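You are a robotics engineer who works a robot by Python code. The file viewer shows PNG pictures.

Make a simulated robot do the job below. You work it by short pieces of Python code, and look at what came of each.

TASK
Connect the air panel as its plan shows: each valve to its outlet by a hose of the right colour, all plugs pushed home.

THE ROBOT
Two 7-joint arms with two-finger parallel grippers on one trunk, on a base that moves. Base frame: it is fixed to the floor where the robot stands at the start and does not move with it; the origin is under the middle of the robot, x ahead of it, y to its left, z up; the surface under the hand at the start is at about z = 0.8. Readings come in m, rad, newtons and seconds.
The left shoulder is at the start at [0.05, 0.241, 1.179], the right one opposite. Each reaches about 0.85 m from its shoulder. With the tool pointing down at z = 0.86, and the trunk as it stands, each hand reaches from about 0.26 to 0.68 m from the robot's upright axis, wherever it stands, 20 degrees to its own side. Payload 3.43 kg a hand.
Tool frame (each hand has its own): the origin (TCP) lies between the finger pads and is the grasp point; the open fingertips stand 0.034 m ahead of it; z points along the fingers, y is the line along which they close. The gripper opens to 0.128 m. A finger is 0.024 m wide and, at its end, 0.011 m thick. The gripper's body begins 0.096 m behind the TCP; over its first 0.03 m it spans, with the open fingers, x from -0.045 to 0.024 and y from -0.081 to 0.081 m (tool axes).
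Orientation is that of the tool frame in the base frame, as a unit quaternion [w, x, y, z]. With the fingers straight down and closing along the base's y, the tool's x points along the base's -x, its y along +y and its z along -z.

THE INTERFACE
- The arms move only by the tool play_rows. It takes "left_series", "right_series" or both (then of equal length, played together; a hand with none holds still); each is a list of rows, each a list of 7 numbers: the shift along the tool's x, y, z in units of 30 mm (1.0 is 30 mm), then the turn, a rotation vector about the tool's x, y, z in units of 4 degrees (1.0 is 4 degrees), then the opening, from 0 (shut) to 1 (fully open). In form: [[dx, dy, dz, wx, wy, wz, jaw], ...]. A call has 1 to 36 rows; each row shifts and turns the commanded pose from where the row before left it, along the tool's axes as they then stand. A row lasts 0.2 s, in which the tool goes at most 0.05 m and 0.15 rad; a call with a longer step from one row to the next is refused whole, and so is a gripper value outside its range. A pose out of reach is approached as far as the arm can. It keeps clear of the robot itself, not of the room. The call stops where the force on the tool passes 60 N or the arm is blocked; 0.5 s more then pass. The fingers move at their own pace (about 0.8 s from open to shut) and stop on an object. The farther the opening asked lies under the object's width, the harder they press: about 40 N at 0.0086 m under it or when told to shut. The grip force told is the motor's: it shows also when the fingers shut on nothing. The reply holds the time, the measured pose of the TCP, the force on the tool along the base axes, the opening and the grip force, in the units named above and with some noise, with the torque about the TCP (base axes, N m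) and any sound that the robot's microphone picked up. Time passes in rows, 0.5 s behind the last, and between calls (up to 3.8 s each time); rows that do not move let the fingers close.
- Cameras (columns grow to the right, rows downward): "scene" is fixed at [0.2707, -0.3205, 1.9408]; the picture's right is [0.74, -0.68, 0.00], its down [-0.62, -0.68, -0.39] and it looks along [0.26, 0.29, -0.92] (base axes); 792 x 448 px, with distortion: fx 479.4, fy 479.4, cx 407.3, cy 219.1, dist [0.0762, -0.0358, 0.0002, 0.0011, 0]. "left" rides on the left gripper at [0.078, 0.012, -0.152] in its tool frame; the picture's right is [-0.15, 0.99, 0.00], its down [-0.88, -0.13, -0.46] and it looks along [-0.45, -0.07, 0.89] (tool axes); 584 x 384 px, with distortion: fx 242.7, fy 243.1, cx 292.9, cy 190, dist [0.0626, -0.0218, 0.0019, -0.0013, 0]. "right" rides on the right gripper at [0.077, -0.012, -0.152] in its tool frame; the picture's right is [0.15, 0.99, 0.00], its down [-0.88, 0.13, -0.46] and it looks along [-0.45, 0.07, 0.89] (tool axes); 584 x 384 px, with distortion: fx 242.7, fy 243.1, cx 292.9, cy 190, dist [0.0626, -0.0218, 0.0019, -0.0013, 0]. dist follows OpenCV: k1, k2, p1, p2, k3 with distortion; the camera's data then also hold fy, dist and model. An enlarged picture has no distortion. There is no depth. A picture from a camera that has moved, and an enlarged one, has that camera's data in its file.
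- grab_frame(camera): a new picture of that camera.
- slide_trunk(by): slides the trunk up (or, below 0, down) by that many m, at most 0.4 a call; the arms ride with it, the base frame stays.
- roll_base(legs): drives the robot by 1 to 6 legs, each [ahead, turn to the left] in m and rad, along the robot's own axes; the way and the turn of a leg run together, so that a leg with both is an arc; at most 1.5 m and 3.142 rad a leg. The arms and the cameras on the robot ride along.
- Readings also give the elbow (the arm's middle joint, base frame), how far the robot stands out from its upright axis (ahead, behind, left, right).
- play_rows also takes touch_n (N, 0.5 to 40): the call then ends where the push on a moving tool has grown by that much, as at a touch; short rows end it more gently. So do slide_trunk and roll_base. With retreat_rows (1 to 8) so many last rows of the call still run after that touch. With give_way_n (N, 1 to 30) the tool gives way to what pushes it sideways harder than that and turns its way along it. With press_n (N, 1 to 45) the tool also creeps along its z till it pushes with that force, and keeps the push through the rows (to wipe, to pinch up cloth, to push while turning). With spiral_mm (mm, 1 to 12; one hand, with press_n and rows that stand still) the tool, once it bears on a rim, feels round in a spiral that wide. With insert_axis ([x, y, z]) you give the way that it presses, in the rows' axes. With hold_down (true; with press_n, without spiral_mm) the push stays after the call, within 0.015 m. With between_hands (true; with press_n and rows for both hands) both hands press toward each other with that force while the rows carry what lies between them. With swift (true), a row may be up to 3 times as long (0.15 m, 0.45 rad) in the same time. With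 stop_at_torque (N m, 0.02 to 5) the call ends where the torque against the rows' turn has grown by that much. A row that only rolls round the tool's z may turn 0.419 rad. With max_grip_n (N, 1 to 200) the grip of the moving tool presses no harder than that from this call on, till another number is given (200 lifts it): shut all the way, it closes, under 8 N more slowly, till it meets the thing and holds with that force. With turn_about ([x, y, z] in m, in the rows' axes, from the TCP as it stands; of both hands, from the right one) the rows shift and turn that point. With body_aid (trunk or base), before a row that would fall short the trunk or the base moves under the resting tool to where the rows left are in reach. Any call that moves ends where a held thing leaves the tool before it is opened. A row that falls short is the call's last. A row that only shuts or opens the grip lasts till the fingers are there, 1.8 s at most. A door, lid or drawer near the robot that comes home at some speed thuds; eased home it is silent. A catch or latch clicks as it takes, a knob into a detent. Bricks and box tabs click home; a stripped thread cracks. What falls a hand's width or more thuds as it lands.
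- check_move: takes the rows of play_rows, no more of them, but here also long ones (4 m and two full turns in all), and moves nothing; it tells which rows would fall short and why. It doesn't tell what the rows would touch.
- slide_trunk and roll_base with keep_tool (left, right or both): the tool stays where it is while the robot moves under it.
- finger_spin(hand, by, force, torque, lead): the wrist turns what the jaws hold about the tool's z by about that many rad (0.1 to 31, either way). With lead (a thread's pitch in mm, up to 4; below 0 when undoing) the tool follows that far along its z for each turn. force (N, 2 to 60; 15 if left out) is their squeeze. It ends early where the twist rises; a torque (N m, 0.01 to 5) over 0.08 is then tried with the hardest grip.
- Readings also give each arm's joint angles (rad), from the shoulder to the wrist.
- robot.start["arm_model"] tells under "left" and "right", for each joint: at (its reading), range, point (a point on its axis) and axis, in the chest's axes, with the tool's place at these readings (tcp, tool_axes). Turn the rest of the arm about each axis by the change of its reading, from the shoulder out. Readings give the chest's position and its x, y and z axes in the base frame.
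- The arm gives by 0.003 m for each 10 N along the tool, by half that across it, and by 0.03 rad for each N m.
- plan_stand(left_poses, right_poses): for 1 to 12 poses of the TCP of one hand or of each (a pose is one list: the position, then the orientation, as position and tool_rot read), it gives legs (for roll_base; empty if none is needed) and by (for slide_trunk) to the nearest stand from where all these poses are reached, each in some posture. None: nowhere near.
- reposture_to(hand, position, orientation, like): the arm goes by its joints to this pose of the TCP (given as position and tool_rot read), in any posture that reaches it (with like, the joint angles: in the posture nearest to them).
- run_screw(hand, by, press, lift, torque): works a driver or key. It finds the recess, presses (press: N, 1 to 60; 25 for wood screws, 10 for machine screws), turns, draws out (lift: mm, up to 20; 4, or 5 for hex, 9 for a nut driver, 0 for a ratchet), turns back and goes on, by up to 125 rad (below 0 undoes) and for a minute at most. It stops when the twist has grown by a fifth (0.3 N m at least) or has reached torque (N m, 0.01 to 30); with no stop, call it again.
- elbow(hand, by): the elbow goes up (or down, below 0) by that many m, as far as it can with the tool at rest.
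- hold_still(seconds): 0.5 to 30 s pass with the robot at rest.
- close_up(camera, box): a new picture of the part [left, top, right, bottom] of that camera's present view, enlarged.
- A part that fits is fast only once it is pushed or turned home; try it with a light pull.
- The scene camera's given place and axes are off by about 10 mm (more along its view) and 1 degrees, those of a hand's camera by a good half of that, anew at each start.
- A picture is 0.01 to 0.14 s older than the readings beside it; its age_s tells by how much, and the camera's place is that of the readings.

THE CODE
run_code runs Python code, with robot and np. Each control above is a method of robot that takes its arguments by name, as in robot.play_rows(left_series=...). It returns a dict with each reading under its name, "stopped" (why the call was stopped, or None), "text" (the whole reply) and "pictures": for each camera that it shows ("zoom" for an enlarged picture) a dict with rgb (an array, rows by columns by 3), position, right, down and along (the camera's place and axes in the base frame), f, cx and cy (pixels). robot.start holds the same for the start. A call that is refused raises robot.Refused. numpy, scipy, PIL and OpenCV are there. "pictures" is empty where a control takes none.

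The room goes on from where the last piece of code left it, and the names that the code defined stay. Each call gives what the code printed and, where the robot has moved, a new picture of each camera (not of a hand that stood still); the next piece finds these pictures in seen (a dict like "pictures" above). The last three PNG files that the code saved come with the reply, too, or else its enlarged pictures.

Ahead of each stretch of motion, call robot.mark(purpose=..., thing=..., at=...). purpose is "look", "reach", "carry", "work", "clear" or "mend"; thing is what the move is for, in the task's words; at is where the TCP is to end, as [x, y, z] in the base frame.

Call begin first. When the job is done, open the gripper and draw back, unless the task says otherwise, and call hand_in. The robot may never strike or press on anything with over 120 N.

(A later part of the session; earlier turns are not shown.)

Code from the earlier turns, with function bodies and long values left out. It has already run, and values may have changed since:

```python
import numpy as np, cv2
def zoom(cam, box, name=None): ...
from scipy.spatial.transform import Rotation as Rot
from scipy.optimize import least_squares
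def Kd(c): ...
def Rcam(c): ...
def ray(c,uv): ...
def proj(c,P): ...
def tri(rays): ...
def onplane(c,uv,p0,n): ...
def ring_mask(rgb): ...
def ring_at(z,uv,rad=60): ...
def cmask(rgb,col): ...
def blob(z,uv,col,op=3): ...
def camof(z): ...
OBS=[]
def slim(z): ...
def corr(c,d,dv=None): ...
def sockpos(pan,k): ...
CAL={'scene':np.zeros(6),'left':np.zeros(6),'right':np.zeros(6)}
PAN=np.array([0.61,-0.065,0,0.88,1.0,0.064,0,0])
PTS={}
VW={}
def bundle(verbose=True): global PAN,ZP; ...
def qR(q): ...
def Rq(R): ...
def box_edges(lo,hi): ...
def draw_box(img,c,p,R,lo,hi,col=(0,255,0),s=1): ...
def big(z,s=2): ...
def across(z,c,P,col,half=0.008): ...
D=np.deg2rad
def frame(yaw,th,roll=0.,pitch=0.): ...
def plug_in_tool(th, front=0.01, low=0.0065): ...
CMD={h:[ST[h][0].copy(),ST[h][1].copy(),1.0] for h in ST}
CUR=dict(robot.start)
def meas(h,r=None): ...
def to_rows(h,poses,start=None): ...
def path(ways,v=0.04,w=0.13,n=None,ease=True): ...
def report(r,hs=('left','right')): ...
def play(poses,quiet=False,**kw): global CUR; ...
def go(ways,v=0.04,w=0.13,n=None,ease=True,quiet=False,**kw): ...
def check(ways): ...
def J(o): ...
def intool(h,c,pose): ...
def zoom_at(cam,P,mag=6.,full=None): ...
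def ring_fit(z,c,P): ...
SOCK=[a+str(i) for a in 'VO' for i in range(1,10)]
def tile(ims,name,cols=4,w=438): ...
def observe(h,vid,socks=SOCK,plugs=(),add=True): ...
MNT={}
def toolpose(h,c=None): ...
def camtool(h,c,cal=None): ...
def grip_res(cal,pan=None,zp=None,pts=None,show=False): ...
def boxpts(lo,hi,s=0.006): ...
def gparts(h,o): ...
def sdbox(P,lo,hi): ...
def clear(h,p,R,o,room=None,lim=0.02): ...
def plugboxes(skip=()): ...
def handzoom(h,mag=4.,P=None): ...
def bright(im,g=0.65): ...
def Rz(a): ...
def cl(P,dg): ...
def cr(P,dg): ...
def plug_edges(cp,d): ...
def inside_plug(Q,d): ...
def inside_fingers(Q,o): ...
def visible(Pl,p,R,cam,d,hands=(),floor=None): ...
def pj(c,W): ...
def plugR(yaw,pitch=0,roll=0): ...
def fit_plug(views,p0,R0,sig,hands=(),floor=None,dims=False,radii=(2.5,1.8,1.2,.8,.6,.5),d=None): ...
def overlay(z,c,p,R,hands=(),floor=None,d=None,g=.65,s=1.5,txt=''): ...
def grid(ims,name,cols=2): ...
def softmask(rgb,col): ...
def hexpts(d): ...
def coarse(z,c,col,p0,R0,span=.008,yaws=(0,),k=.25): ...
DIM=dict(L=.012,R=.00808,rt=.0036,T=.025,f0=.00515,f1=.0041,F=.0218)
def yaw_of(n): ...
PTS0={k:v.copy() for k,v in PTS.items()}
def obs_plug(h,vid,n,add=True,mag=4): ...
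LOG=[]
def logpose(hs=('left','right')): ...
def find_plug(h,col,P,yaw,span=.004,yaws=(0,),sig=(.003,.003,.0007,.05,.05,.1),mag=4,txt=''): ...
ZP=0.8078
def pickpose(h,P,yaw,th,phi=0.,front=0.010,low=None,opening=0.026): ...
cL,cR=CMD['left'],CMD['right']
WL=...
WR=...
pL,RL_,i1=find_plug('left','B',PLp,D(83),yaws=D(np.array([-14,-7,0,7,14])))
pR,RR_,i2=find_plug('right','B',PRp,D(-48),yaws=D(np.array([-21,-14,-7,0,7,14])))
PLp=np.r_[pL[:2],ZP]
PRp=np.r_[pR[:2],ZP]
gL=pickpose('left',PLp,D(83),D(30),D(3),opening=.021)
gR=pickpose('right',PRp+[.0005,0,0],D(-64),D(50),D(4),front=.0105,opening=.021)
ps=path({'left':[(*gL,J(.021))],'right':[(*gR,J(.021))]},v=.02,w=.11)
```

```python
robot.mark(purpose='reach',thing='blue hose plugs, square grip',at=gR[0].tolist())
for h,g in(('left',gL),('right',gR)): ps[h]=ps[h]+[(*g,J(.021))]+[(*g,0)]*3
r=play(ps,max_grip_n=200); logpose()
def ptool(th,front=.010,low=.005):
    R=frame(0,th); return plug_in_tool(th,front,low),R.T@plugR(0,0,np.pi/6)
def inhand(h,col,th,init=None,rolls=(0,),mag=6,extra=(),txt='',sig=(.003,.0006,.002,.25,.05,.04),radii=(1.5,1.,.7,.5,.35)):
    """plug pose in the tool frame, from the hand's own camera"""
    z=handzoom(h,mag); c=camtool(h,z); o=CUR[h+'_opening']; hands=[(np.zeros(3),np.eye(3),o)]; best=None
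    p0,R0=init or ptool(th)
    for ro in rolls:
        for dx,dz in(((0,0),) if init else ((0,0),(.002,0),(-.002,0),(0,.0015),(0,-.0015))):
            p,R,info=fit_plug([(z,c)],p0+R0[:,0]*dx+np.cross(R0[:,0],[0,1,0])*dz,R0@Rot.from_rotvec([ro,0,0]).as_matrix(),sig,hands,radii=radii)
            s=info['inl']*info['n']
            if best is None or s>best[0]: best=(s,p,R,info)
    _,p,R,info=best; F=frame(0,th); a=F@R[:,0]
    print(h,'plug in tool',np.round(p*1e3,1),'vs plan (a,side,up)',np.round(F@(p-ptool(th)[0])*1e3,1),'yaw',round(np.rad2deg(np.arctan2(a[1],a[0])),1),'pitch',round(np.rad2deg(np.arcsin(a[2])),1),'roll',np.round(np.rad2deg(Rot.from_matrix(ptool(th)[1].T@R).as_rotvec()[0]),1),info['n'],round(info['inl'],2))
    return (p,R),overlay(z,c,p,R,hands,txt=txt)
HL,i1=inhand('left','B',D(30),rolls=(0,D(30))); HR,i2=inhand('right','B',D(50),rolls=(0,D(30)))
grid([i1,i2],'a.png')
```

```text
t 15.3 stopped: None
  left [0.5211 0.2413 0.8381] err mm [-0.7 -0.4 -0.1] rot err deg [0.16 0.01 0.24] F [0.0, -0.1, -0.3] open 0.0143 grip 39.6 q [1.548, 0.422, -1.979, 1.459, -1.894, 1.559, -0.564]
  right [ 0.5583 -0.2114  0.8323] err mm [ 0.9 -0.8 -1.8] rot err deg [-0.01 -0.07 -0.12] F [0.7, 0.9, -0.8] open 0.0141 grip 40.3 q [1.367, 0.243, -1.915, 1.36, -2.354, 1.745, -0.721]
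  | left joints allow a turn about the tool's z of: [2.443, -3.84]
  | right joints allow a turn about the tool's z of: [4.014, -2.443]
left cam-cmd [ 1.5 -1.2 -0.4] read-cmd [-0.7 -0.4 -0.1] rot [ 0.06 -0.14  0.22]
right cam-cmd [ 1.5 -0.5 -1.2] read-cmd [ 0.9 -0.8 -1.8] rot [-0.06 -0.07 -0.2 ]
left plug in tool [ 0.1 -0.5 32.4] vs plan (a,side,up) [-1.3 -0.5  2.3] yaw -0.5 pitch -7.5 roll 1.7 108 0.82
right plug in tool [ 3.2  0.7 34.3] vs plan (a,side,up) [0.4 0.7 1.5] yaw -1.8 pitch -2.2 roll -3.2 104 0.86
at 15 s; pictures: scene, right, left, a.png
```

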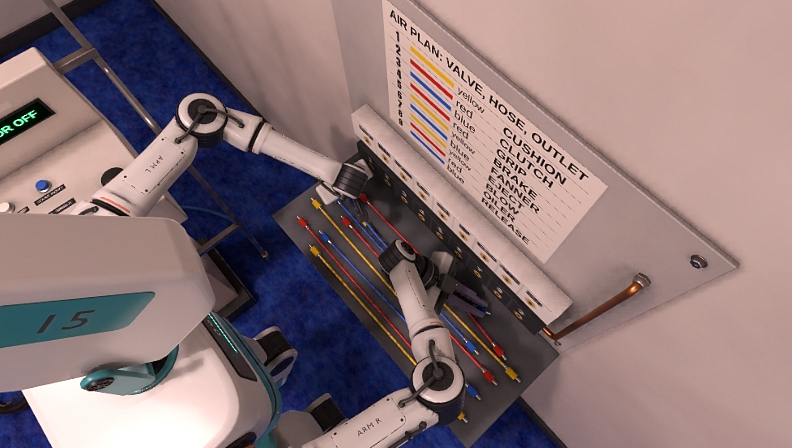

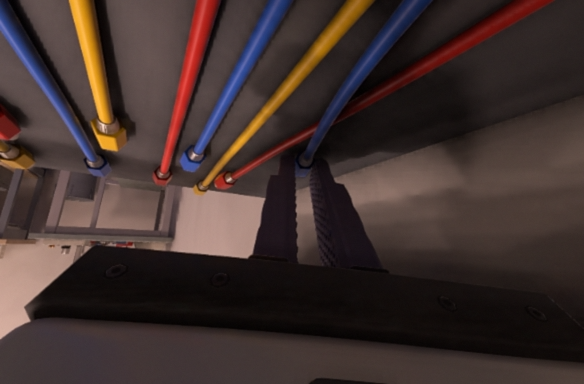

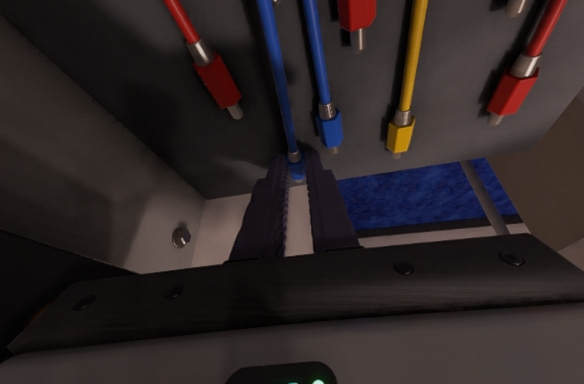

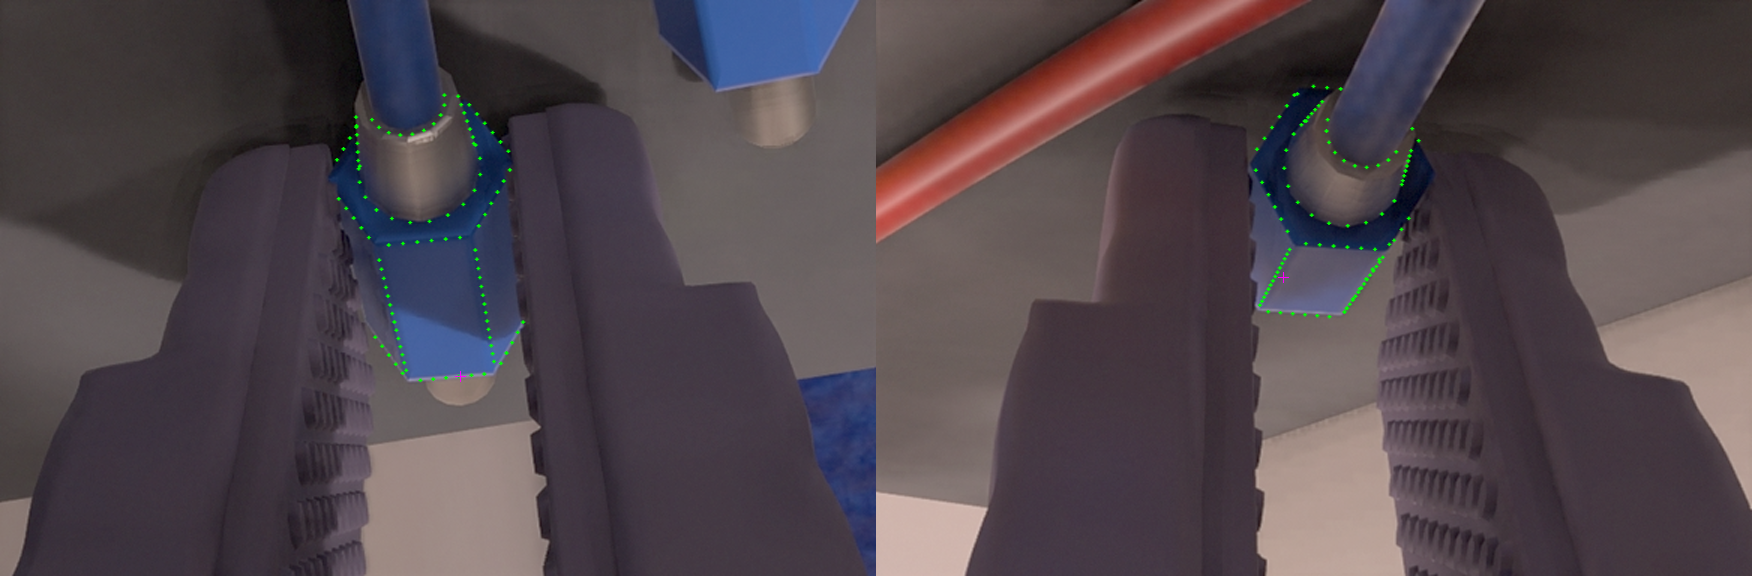

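```python
from scipy.spatial import cKDTree
HELD={'left':HL,'right':HR}
def hold(h,P,yaw=0.,roll=0.,pitch=0.,jaw=0.):
    """tool pose that puts the held plug's centre at P with that heading"""
    p,R=HELD[h]; a=R[:,0]; y=np.array([0,1.,0]); y=y-a*(a@y); y/=np.linalg.norm(y)
    T=plugR(yaw,pitch,roll)@np.c_[a,y,np.cross(a,y)].T
    return (np.array(P,float)-T@p,T,jaw)
def before(k,gap): return sockpos(PAN,k)-np.array([DIM['T']+gap,0,0])
def armgap(a,b):
    A=np.concatenate(list(gparts('left',.016).values()))[::2]@a[1].T+a[0]; B=np.concatenate(list(gparts('right',.016).values()))[::2]@b[1].T+b[0]
    return cKDTree(A).query(B)[0].min()
def audit(ps,lim=.015,o=None):
    for h in ps:
        worst={}
        for i,(p,R,j) in enumerate(ps[h]):
            for k,v in clear(h,p,R,o or max(j*.128,.015),lim=lim).items():
                if k not in worst or v<worst[k][0]: worst[k]=(v,i)
        print(h,len(ps[h]),'rows',worst)
    N=len(next(iter(ps.values())))
    g=[armgap(ps['left'][i] if 'left' in ps else CMD['left'],ps['right'][i] if 'right' in ps else CMD['right']) for i in range(N)]
    print('hand gap',round(min(g),3),'at',int(np.argmin(g)))
    for i in range(0,min(N,36),36): print(robot.check_move(**{h+'_series':to_rows(h,ps[h][:36]) for h in ps})['text'])
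WR=[hold('right',(.548,-.225,.85),D(-58),D(2)),hold('right',(.52,-.19,.925),D(-35)),hold('right',before('V6',.035)+[0,-.008,.006],D(-5)),hold('right',before('V6',.015))]
WL=[hold('left',(.512,.247,.86),D(80),0,D(-5)),hold('left',(.49,.17,.98),D(45)),hold('left',before('O4',.04)+[0,.025,.004],D(7)),hold('left',before('O4',.015))]
ps=path({'left':WL,'right':WR},v=.035,w=.13); audit(ps)
```

```text
left 14 rows {}
right 14 rows {}
hand gap 0.021 at 5
every row is in reach
at 15 s; pictures: scene
```

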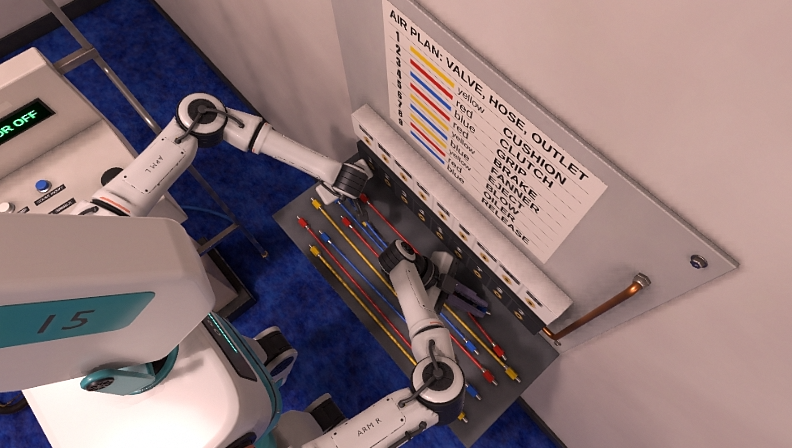

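```python
WR=[hold('right',(.548,-.229,.85),D(-52),D(2)),hold('right',(.525,-.205,.92),D(-24)),hold('right',before('V6',.035)+[0,-.012,.006],D(-3)),hold('right',before('V6',.015))]
WL=[hold('left',(.512,.250,.86),D(72),0,D(-5)),hold('left',(.495,.19,.975),D(35)),hold('left',before('O4',.04)+[0,.035,.004],D(5)),hold('left',before('O4',.015))]
ps=path({'left':WL,'right':WR},v=.035,w=.13); audit(ps)
robot.mark(purpose='carry',thing='blue hose to valve 6 and outlet EJECT',at=WR[-1][0].tolist())
r=play(ps); logpose()
HL,i1=inhand('left','B',D(30),init=HELD['left']); HR,i2=inhand('right','B',D(50),init=HELD['right'])
grid([i1,i2],'a.png')
z=zoom('scene',[290,150,560,400],'b.png')
_=observe('left','l4'); _=observe('right','r4')
```

```text
left 14 rows {}
right 14 rows {'finger-shelf': (14.5, 0)}
hand gap 0.045 at 13
every row is in reach
t 18.6 stopped: None
  left [0.531  0.0004 1.0617] err mm [ 0.9 -1.   0.3] rot err deg [0.03 0.08 0.13] F [0.9, 0.3, 0.2] open 0.0143 grip 40.1 q [1.939, 0.23, -1.754, 1.754, -1.895, 1.391, -1.553]
  right [ 0.5259 -0.1213  0.9481] err mm [ 1.5 -1.2 -1.3] rot err deg [-0.09  0.14 -0.02] F [0.1, -0.5, 0.4] open 0.0141 grip 40.1 q [1.751, 0.583, -2.089, 2.154, -2.644, 1.278, -1.248]
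  | left joints allow a turn about the tool's z of: [1.396, -5.061]
  | right joints allow a turn about the tool's z of: [4.712, -2.269]
left cam-cmd [ 0.6 -2.2 -1.1] read-cmd [ 0.9 -1.   0.3] rot [0.13 0.19 0.1 ]
right cam-cmd [ 2.6  0.6 -1.1] read-cmd [ 1.5 -1.2 -1.3] rot [-0.11  0.13 -0.14]
left plug in tool [ 0.3 -0.6 32.3] vs plan (a,side,up) [-1.5 -0.6  2.3] yaw -0.4 pitch -8.4 roll 1.2 107 0.76
right plug in tool [ 3.2  0.6 34.6] vs plan (a,side,up) [0.7 0.6 1.4] yaw -2.0 pitch -3.0 roll -4.8 99 0.89
left V1 off mm [-0.  -1.2 -1. ] r 10.28 inl 1.01 d 0.344
left V2 off mm [-0.  -1.2 -1. ] r 10.31 inl 1.0 d 0.318
left V3 off mm [-0.  -1.6 -1.2] r 10.5 inl 0.98 d 0.302
left V5 off mm [-0.  -1.7 -1.2] r 10.52 inl 0.97 d 0.305
left V6 off mm [-0.  -1.7 -1.1] r 10.83 inl 1.0 d 0.324
left V7 off mm [-0.  -1.8 -1.2] r 10.89 inl 1.0 d 0.352
left V8 off mm [-0.  -1.9 -1.2] r 10.87 inl 1.0 d 0.387
left O1 off mm [-0.  -1.4 -0.7] r 10.93 inl 1.01 d 0.291
left O2 off mm [-0.  -1.4 -0.7] r 10.37 inl 0.94 d 0.26
left O3 off mm [-0.  -1.6 -0.8] r 10.37 inl 0.98 d 0.24
left O5 off mm [-0.  -1.7 -0.9] r 10.93 inl 1.01 d 0.244
left O6 off mm [-0.  -1.7 -0.9] r 10.94 inl 1.0 d 0.267
left O7 off mm [-0.  -1.6 -1. ] r 10.93 inl 1.0 d 0.3
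left O8 off mm [-0.  -1.8 -1. ] r 10.93 inl 1.0 d 0.341
right V2 off mm [0.  1.3 1.9] r 10.86 inl 1.0 d 0.349
right V3 off mm [0.  1.2 1.8] r 10.82 inl 0.98 d 0.308
right V4 off mm [0.  1.5 1.7] r 10.94 inl 1.0 d 0.273
right V5 off mm [0.  1.6 1.7] r 10.97 inl 1.01 d 0.248
right V7 off mm [0.  2.1 1.6] r 10.97 inl 1.0 d 0.24
right V8 off mm [0.  2.2 1.6] r 10.93 inl 1.0 d 0.257
right V9 off mm [0.  2.5 1.6] r 10.97 inl 1.0 d 0.286
at 19 s; pictures: scene, right, left, a.png, b.png
```

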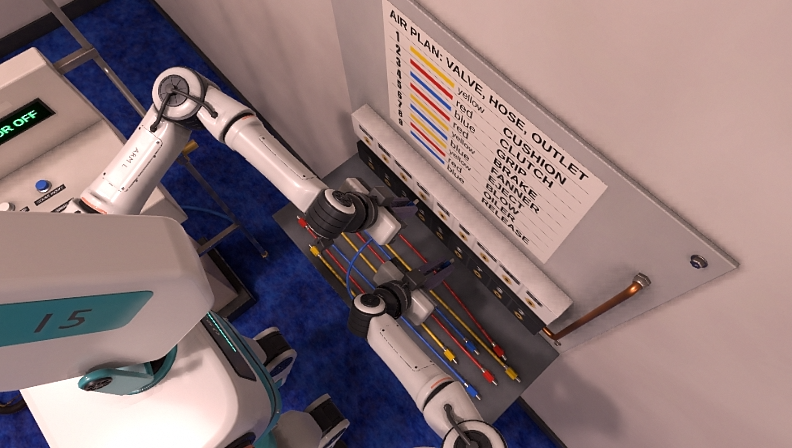

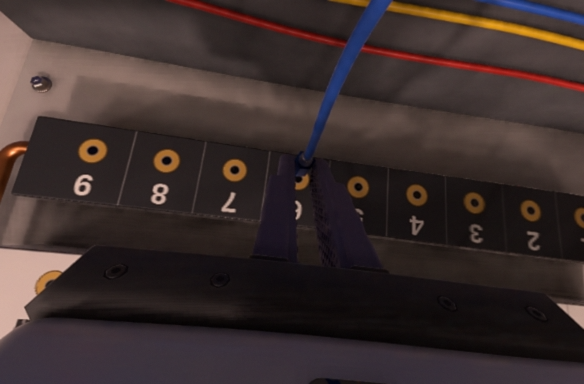

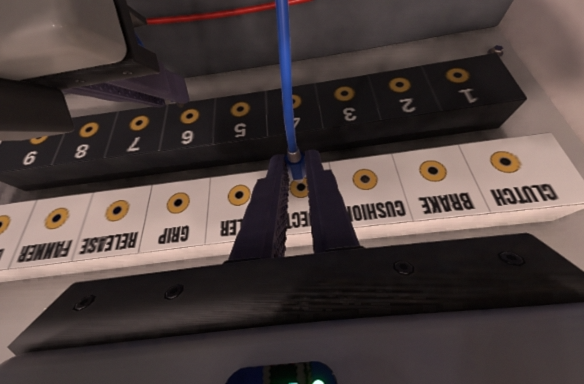

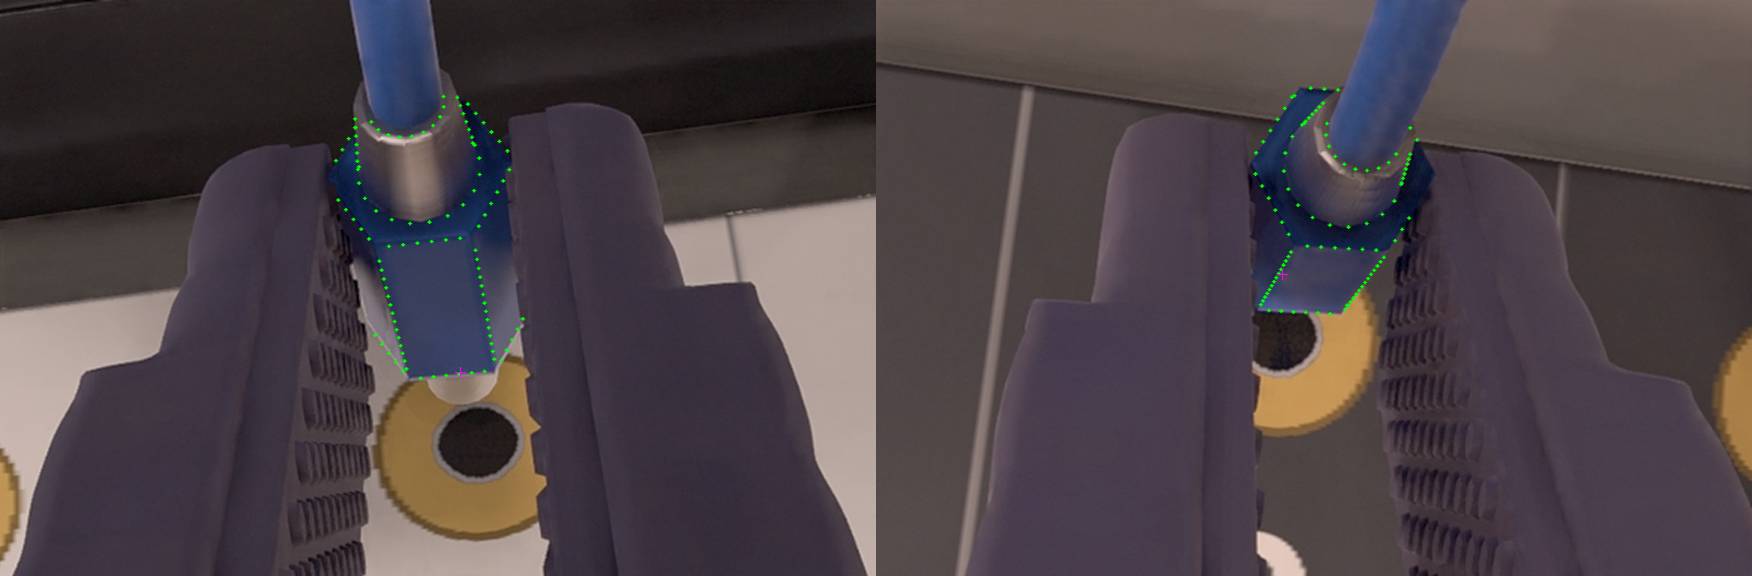

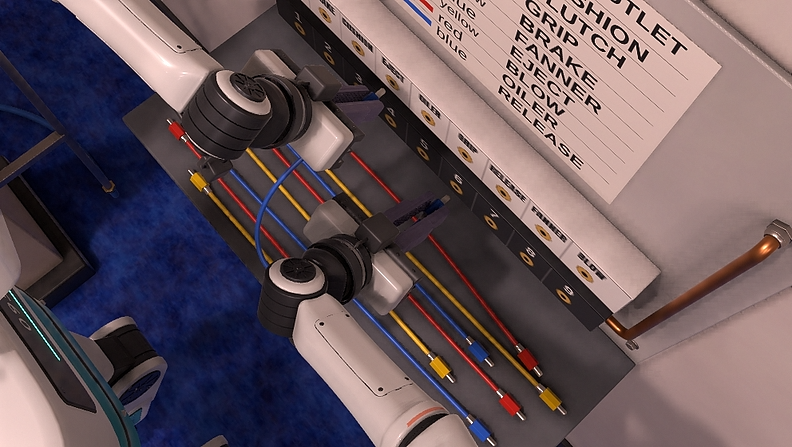

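```python
import inspect
_b=bundle
def bundle(verbose=True):
    global PAN,ZP
    names=sorted({o[3] for o in OBS if o[3][0]=='h'}); views=sorted({o[1] for o in OBS if o[1]!='s'})
    cams=['scene','left','right']; q=[]
    for cam,v,c,n,uv,s in OBS:
        K,d=Kd(c); q.append(cv2.undistortPoints(np.array(uv,float).reshape(1,1,2),K,d).ravel())
    q=np.array(q); RR=np.array([Rcam(o[2]) for o in OBS]); PP=np.array([o[2]['position'] for o in OBS],float); S=np.array([o[5] for o in OBS])
    ci=np.array([cams.index(o[0]) for o in OBS]); vi=np.array([views.index(o[1]) if o[1]!='s' else len(views) for o in OBS]); alln=SOCK+names; ni=np.array([alln.index(o[3]) for o in OBS])
    x0=np.r_[CAL['scene'],CAL['left'],CAL['right'],PAN,ZP,np.concatenate([PTS0[n] for n in names]),np.concatenate([VW.get(v,np.zeros(6)) for v in views])]
    b=27+2*len(names)
    def res(x):
        cal=x[:18].reshape(3,6); pan=x[18:26]; vw=np.r_[x[b:].reshape(-1,6),np.zeros((1,6))]
        X=np.r_[np.array([sockpos(pan,k) for k in SOCK]),np.c_[x[27:b].reshape(-1,2),np.full(len(names),x[26])]]
        p=PP+np.einsum('nij,nj->ni',RR,cal[ci,:3])+vw[vi,:3]
        R=Rot.from_rotvec(vw[:,3:]).as_matrix()[vi]@RR@Rot.from_rotvec(cal[:,3:]).as_matrix()[ci]
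        Q=np.einsum('ni,nij->nj',X[ni]-p,R); r=(Q[:,:2]/Q[:,2:]-q)/S[:,None]
        return np.r_[r.ravel(),cal[0]/np.r_[.01,.01,.015,[.0175]*3],(cal[1:]/np.r_[[.005]*3,[.009]*3]).ravel(),(vw[:-1]/np.r_[[.0008]*3,[.001]*3]).ravel(),pan[6:8]/.0003,grip_res(dict(zip(cams,cal)))]
    s=least_squares(res,x0,x_scale=0.001,loss='soft_l1',f_scale=2.0); x=s.x
    CAL.update(zip(cams,x[:18].reshape(3,6))); PAN=x[18:26]; ZP=x[26]; PTS0.update(zip(names,x[27:b].reshape(-1,2))); VW.update(zip(views,x[b:].reshape(-1,6)))
    sd=np.sqrt(np.diag(np.linalg.inv(s.jac.T@s.jac)))
    if verbose:
        rr=s.fun[:2*len(OBS)].reshape(-1,2); print('rms',np.sqrt((rr**2).mean()), 'bad',[(OBS[i][1],OBS[i][3],np.round(rr[i],1)) for i in range(len(OBS)) if np.abs(rr[i]).max()>3.5])
        for i,k in enumerate(CAL): print(k,CAL[k],sd[6*i:6*i+6])
        print('PAN',PAN,sd[18:26]); print('ZP',ZP,sd[26])
bundle(); PTS.update(PTS0)
for v in VW: print(v,np.round(VW[v][:3]*1e3,1),np.round(VW[v][3:]*1e3,1))
def truepose(h,vw):
    p,R=toolpose(h); cp=p+R@MNT[h][0]+vw[:3]; R=Rot.from_rotvec(vw[3:]).as_matrix()@R; return cp-R@MNT[h][0],R
TP={'left':truepose('left',VW['l4']),'right':truepose('right',VW['r4'])}
out=[]; SF=robot.grab_frame(camera='scene')['pictures']['scene']
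for h,k,th in(('left','O4',30),('right','V6',50)):
    HELD[h],_=inhand(h,'B',D(th),init=HELD[h])
    tp,tR=TP[h]; p=tp+tR@HELD[h][0]; R=tR@HELD[h][1]
    print(h,'true-cmd',np.round((tp-CMD[h][0])*1e3,1),'tip-socket mm',np.round((p+R[:,0]*DIM['T']-sockpos(PAN,k))*1e3,1),'axis',R[:,0])
    z=zoom_at('scene',p+[.01,0,0],10,SF); c=corr(z,CAL['scene']); hands=[(tp,tR,CUR[h+'_opening'])]
    out.append(overlay(z,c,p,R,hands,s=1.1))
    zh=handzoom(h,6); ch=corr(zh,CAL[h],VW[h[0]+'4'])
    p2,R2,info=fit_plug([(zh,ch),(z,c)],p,R,(.003,.002,.002,.25,.05,.04),hands,radii=(1.2,.8,.6,.4))
    print('  two views: tip-socket',np.round((p2+R2[:,0]*DIM['T']-sockpos(PAN,k))*1e3,1),'axis',R2[:,0],info['n'],info['inl'])
    out.append(overlay(z,c,p2,R2,hands,s=1.1))
grid(out,'a.png')
```

```text
rms 0.46132945440644463 bad []
scene [ 0.0001 -0.0085  0.0138  0.0048 -0.0142 -0.0125] [0.0014 0.0014 0.0021 0.0011 0.0012 0.001 ]
left [-0.0009  0.0069  0.0039  0.009  -0.0099 -0.0037] [0.0004 0.0011 0.0008 0.0013 0.0009 0.0008]
right [-0.0076  0.0035  0.0034  0.0089 -0.0013  0.0083] [0.0007 0.0012 0.0008 0.0014 0.0012 0.0007]
PAN [ 0.589  -0.059  -0.0006  0.9257  1.0356  0.0599  0.0001 -0.    ] [0.0008 0.0004 0.001  0.0012 0.0011 0.0001 0.0001 0.0001]
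ZP 0.8079611302467669 0.0014141442597289092
l0 [-0.6 -0.6  0.2] [-0.1  1.3  0. ]
r0 [ 0.3  1.1 -1.2] [ 0.2 -0.5 -0.2]
l1 [1.1 0.3 0.4] [ 0.  -0.3  0. ]
r1 [ 0.8 -0.1  0.4] [ 0.3 -0.5  0.3]
l3 [-0.7  0.1  0.1] [-0.   0.1  0.1]
r3 [-0.2 -0.8  0. ] [-0.1  0.  -0.1]
l4 [0.1 0.9 0.8] [-0.5 -0.6  0. ]
r4 [-0.7 -0.8 -1. ] [-0.4  0.4 -0.4]
left plug in tool [ 0.9  0.1 32.1] vs plan (a,side,up) [-2.1  0.1  2.2] yaw -0.4 pitch -8.2 roll 1.3 108 0.81
left true-cmd [ 0.8 -1.3 -0.2] tip-socket mm [-14.4  -0.5  -0.9] axis [ 0.9999  0.0043 -0.0144]
  two views: tip-socket [-13.5  -0.2  -1.3] axis [ 0.9999  0.0135 -0.0085] 149 0.825503355704698
right plug in tool [ 4.3 -0.6 33.9] vs plan (a,side,up) [-0.6 -0.6  0.9] yaw -1.8 pitch -3.2 roll -4.3 94 0.87
right true-cmd [ 1.9 -0.3 -2.1] tip-socket mm [-13.5  -1.5  -3.1] axis [ 0.9998 -0.0033 -0.0186]
  two views: tip-socket [-14.3  -1.8  -2.8] axis [ 0.9998 -0.0066 -0.0195] 176 0.7443181818181818
at 19 s; pictures: a.png
```

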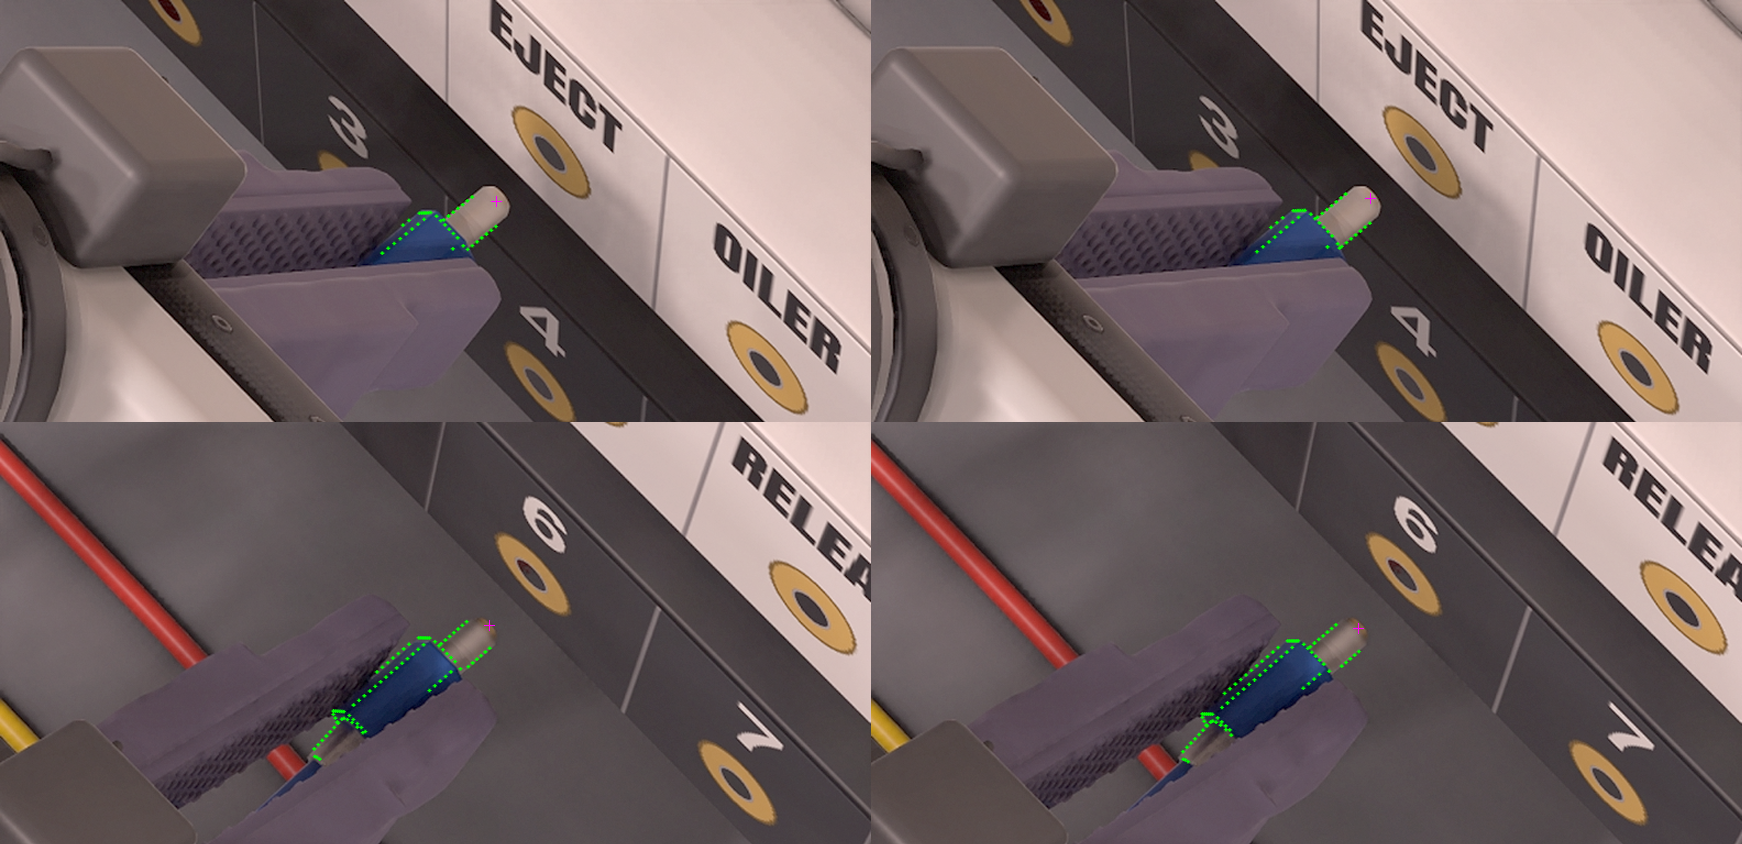

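```python
import io, contextlib
USED=set(); NV=[10]
def solve_view(h,near=None,add=True,nmax=8):
    """the hand camera's true pose against the panel, from the free rings that it sees"""
    NV[0]+=1; vid=h[0]+str(NV[0]); ks=[k for k in SOCK if k not in USED and k!=near]
    if near: ks.sort(key=lambda k:np.linalg.norm(sockpos(PAN,k)-sockpos(PAN,near)))
    with contextlib.redirect_stdout(io.StringIO()): _,new=observe(h,vid,socks=ks[:nmax+3],add=False)
    def res(x): return np.concatenate([(pj(corr(o[2],CAL[h],x),sockpos(PAN,o[3])[None])[0]-o[4])/o[2]['f']/o[5] for o in new]+[x/np.r_[[.0008]*3,[.001]*3]])
    s=least_squares(res,np.zeros(6),x_scale=.001,loss='soft_l1',f_scale=2.); VW[vid]=s.x
    if add: OBS.extend([o for i,o in enumerate(new) if np.abs(s.fun[2*i:2*i+2]).max()<4])
    return s.x,[o[3] for o in new],float(np.sqrt((s.fun[:-6]**2).mean())) if new else None
def aim(h,k,col,scene=True):
    vw,ks,rms=solve_view(h,k); tp,tR=truepose(h,vw); hands=[(tp,tR,CUR[h+'_opening'])]
    p=tp+tR@HELD[h][0]; R=tR@HELD[h][1]; zh=handzoom(h,6); ch=corr(zh,CAL[h],vw); sig=(.002,.001,.0015,.2,.04,.03)
    p1,R1,i1=fit_plug([(zh,ch)],p,R,sig,hands,radii=(1.2,.8,.6,.45,.35))
    z=zoom_at('scene',p+[.008,0,0],12,SF); c=corr(z,CAL['scene']); p2,R2,i2=p1,R1,i1
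    if scene: p2,R2,i2=fit_plug([(zh,ch),(z,c)],p1,R1,sig,hands,radii=(.9,.6,.45,.35))
    S=sockpos(PAN,k); e1=p1+R1[:,0]*DIM['T']-S; e2=p2+R2[:,0]*DIM['T']-S
    old=HELD[h]; HELD[h]=(tR.T@(p2-tp),tR.T@R2)
    print(h,k,'rings',len(ks),rms and round(rms,2),'true-cmd',np.round((tp-CMD[h][0])*1e3,1),'| tip-socket hand',np.round(e1*1e3,1),'both',np.round(e2*1e3,1),'axis deg',np.round(np.rad2deg(R2[1:,0]),1),'inl',round(i1['inl'],2),round(i2['inl'],2),'moved in hand',np.round(tR@(HELD[h][0]-old[0])*1e3,1))
    a=overlay(zh,ch,p2,R2,hands,txt=h+' '+k); b=overlay(z,c,p2,R2,hands,s=1.1,g=.8)
    for im,cc,s in((a,ch,1.5),(b,c,1.1)):
        t=np.linspace(0,6.283,40); u=pj(cc,S+.011*np.c_[0*t,np.cos(t),np.sin(t)])*s+(s-1)/2
        for x in u: cv2.circle(im,(int(round(x[0])),int(round(x[1]))),1,(0,255,255),-1)
    return dict(e=e2,axis=R2[:,0],tip=p2+R2[:,0]*DIM['T'],ims=[a,b],tp=tp,tR=tR)
def corrected(h,A,gap,level=True):
    """commanded pose that brings the tip 'gap' before the hole, from the last aim"""
    p,R,j=CMD[h]; Q=Rot.from_rotvec(np.cross(A['axis'],[1,0,0])*(1 if level else 0)).as_matrix(); arm=A['tip']-A['tp']
    return (p+arm-Q@arm-A['e']-[gap,0,0],Q@R,j)
AL=aim('left','O4','B'); AR=aim('right','V6','B')
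gl=corrected('left',AL,.003); gr=corrected('right',AR,.003)
robot.mark(purpose='carry',thing='blue hose plugs to valve 6 and outlet EJECT',at=gr[0].tolist())
r=go({'left':[gl],'right':[gr]},n=3)
AL=aim('left','O4','B'); AR=aim('right','V6','B')
grid(AL['ims']+AR['ims'],'a.png')
```

```text
left O4 rings 10 0.53 true-cmd [ 0.8 -1.3 -0.3] | tip-socket hand [-14.6  -0.5  -0.8] both [-13.5  -0.   -1.3] axis deg [ 0.9 -0.5] inl 0.81 0.79 moved in hand [ 1.   0.1 -0.6]
right V6 rings 6 0.31 true-cmd [ 1.9 -0.3 -2.1] | tip-socket hand [-13.4  -1.6  -3.1] both [-14.2  -1.8  -2.7] axis deg [-0.4 -0.8] inl 0.88 0.78 moved in hand [-0.6 -0.2  0.2]
t 19.5 stopped: None
  left [0.5412 0.0015 1.063 ] err mm [ 0.8 -0.6  0.7] rot err deg [-0.03 -0.16  0.17] F [0.0, 0.7, -0.7] open 0.0143 grip 39.7 q [1.932, 0.237, -1.761, 1.737, -1.913, 1.37, -1.585]
  right [ 0.5371 -0.1195  0.9501] err mm [ 1.8 -0.9 -1.4] rot err deg [-0.18  0.16 -0.21] F [0.3, 0.1, -1.0] open 0.0141 grip 39.7 q [1.752, 0.579, -2.087, 2.122, -2.653, 1.253, -1.264]
  | left joints allow a turn about the tool's z of: [1.396, -5.061]
  | right joints allow a turn about the tool's z of: [4.887, -2.094]
left O4 rings 10 0.7 true-cmd [ 0.9 -0.3 -0.7] | tip-socket hand [-3.8  0.7  0.3] both [-2.8  1.   0.4] axis deg [0.1 1. ] inl 0.79 0.78 moved in hand [-0.   0.   0.3]
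right V6 rings 6 0.55 true-cmd [ 1.6 -0.3 -1.8] | tip-socket hand [-2.6  0.3 -0. ] both [-3.3  0.3  0.2] axis deg [ 0.2 -0.1] inl 0.85 0.84 moved in hand [ 0.   0.1 -0.1]
at 20 s; pictures: scene, right, left, a.png
```

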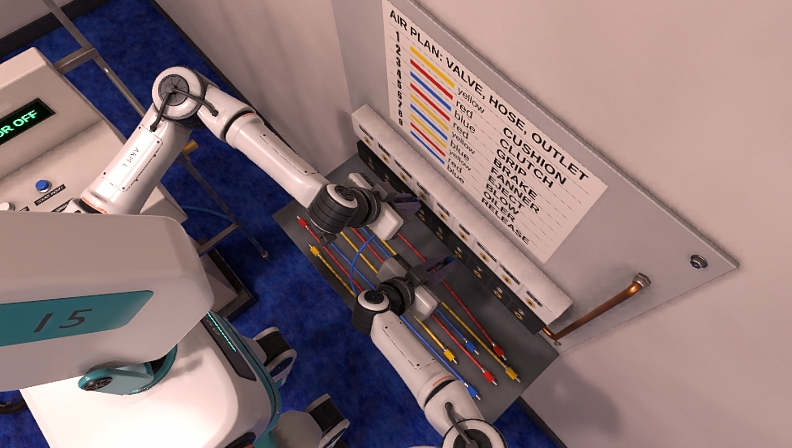

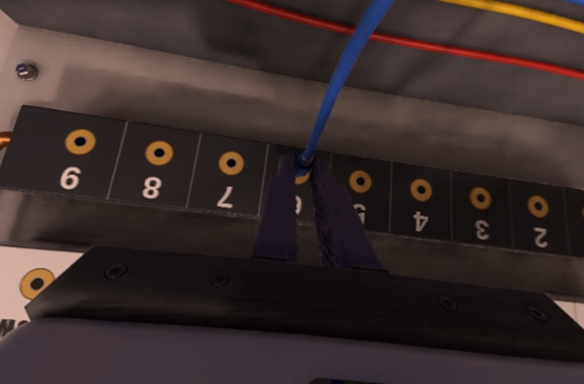

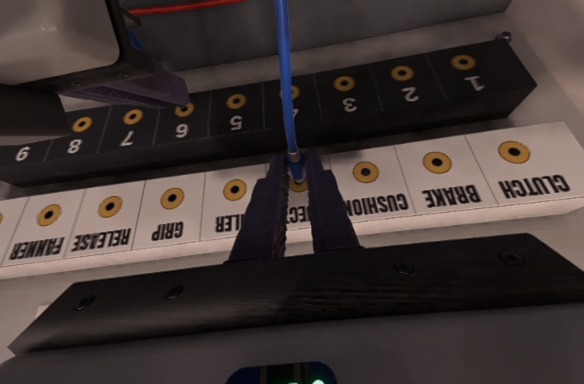

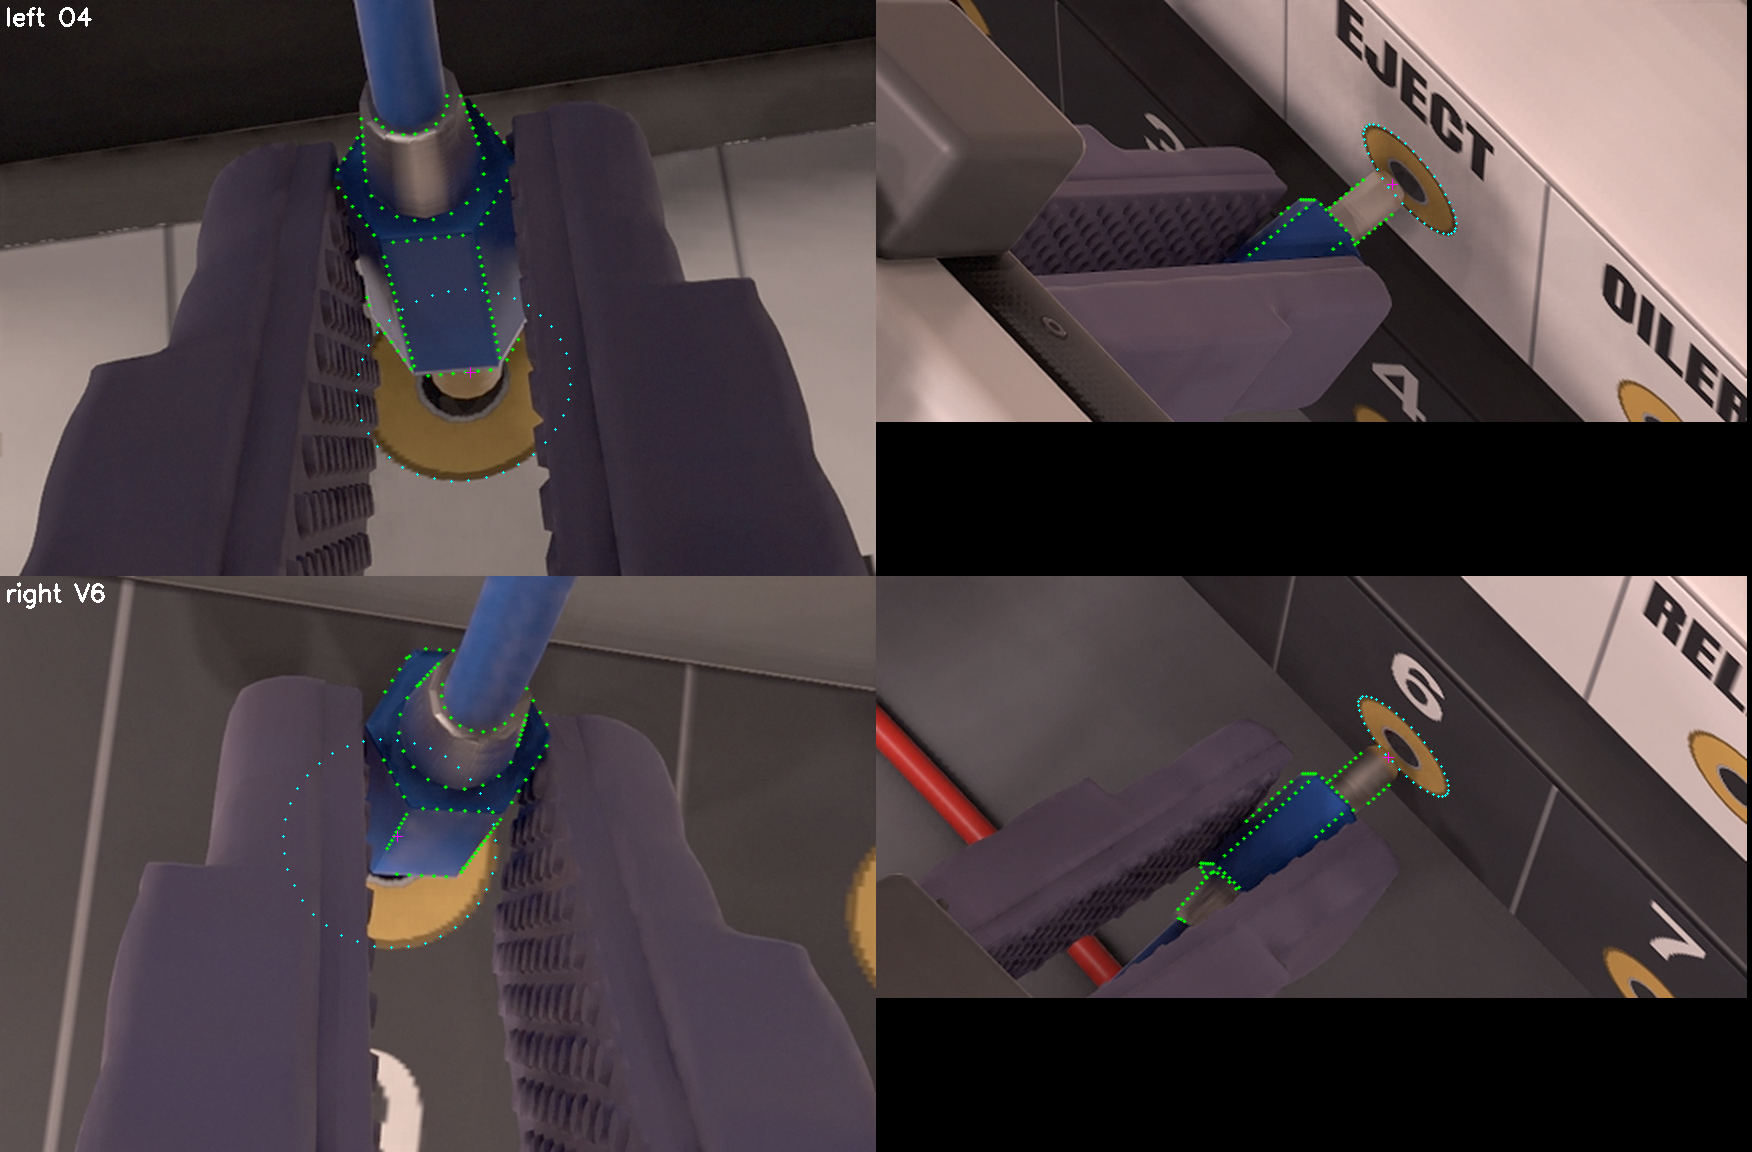

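```python
gr=corrected('right',AR,-.0135,level=False)
robot.mark(purpose='work',thing='blue plug into valve 6',at=gr[0].tolist())
r=go({'right':[gr]},v=.004,ease=False,touch_n=20)
AR=aim('right','V6','B'); grid(AR['ims'],'a.png')
print(r['text'])
```

```text
t 20.8 stopped: None
  right [ 0.5486 -0.1203  0.9506] err mm [-3.5 -1.4 -0.7] rot err deg [-0.04  0.83 -0.01] F [-9.2, -0.4, 0.2] open 0.0141 grip 39.6 q [1.754, 0.576, -2.082, 2.075, -2.625, 1.21, -1.295]
  | right joints allow a turn about the tool's z of: [4.887, -2.094]
right V6 rings 6 0.4 true-cmd [-3.9 -0.2 -1.3] | tip-socket hand [ 8.1  0.1 -0.3] both [ 7.4 -0.2  0. ] axis deg [ 0.1 -0.8] inl 0.85 0.82 moved in hand [-0.3 -0.2  0.2]
time: 20.8
left_position: [0.539, 0.0026, 1.0633]
left_tool_rot: [0.327, 0.002, 0.945, -0.001]
left_contact_force: [0.1, -0.1, -0.3]
left_torque: [-0.02, -0.02, -0.04]
left_opening: 0.0143
left_grip_force: 40.3
left_joint angles: [1.934, 0.237, -1.761, 1.737, -1.911, 1.37, -1.585]
left_elbow: [0.3393, 0.2952, 1.2849]
right_position: [0.5486, -0.1203, 0.9506]
right_tool_rot: [0.44, -0.017, 0.898, 0.008]
right_contact_force: [-9.2, -0.4, 0.2]
right_torque: [-0.02, 0.2, -0.04]
right_opening: 0.0141
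right_grip_force: 39.6
right_joint angles: [1.754, 0.576, -2.082, 2.075, -2.625, 1.21, -1.295]
right_elbow: [0.3173, -0.3941, 1.2209]
right joints allow a turn about the tool's z of: [4.887, -2.094]
trunk travel left (down, up): [-0.35, 0.051]
robot x, y, heading: [0.0004, 0.0005, -0.003]
stands out: [0.583, 0.28, 0.349, 0.464]
chest position: [-0.0011, -0.0002, 1.1818]
chest axes: [[1.0, -0.0001, 0.0012], [0.0001, 1.0, 0.0], [-0.0012, 0.0, 1.0]]
at 21 s; pictures: scene, right, a.png
```

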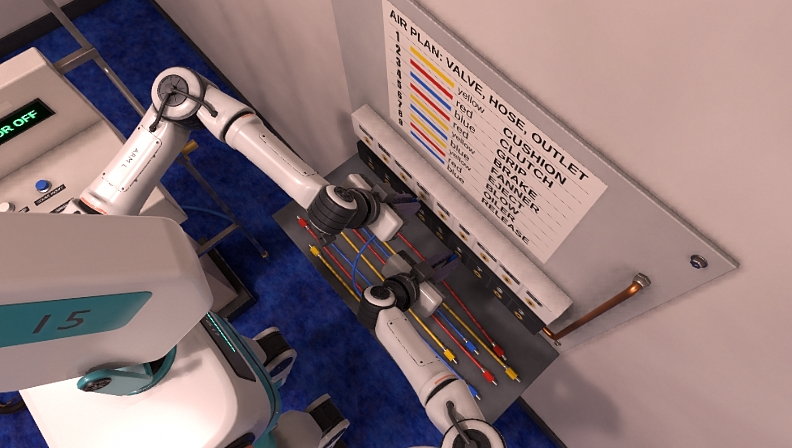

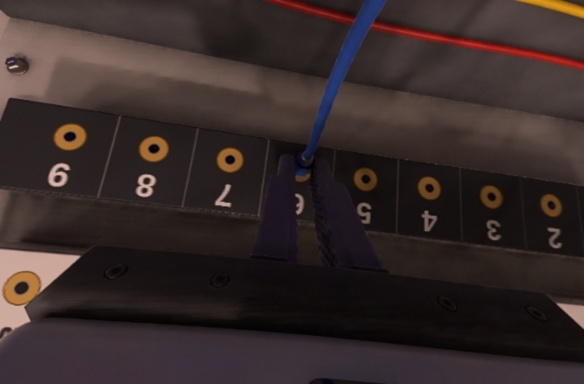

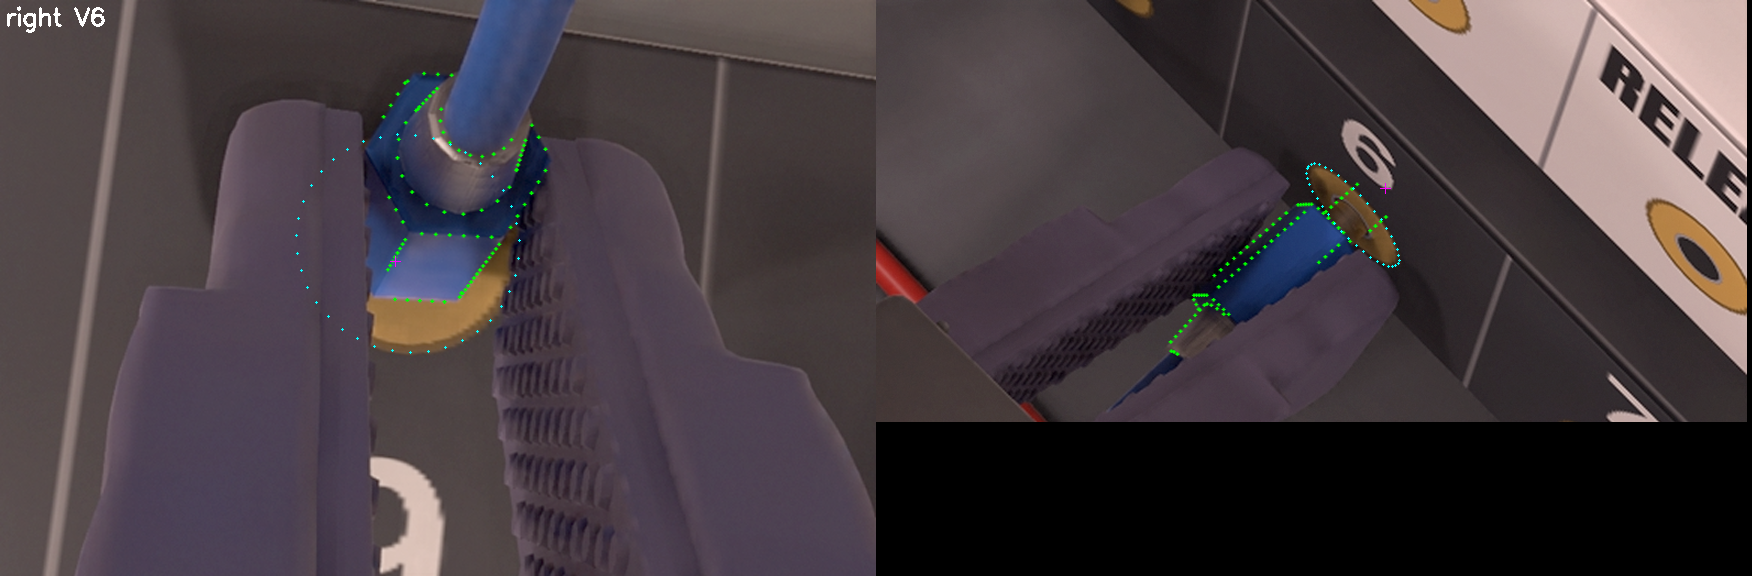

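```python
def nudge(h,d,pitch=0.):
    """shift the command by d and lift the plug's nose by pitch, about the plug"""
    p,R,j=CMD[h]; c=p+R@HELD[h][0]; Q=Rot.from_rotvec([0,-pitch,0]).as_matrix(); return (c+Q@(p-c)+np.array(d,float),Q@R,j)
r=go({'right':[nudge('right',[.013,0,0],D(1.2))]},v=.003,ease=False,touch_n=18)
AR=aim('right','V6','B'); grid(AR['ims'],'a.png'); print(r['right_torque'])
```

```text
t 22.0 stopped: None
  right [ 0.5525 -0.12    0.9503] err mm [-12.1  -1.1  -0.5] rot err deg [-0.08  1.36  0.09] F [-24.0, -2.8, 3.0] open 0.0141 grip 40.3 q [1.745, 0.571, -2.082, 2.054, -2.637, 1.201, -1.297]
  | right joints allow a turn about the tool's z of: [4.887, -2.094]
  | heard: snap
right V6 rings 6 0.3 true-cmd [-11.5  -0.2  -1.4] | tip-socket hand [13.   0.3 -0.2] both [12.8  0.1 -0.1] axis deg [ 0.5 -0.2] inl 0.87 0.83 moved in hand [ 0.2  0.1 -0.1]
[-0.04, 0.45, -0.19]
at 22 s; pictures: scene, right, a.png
```

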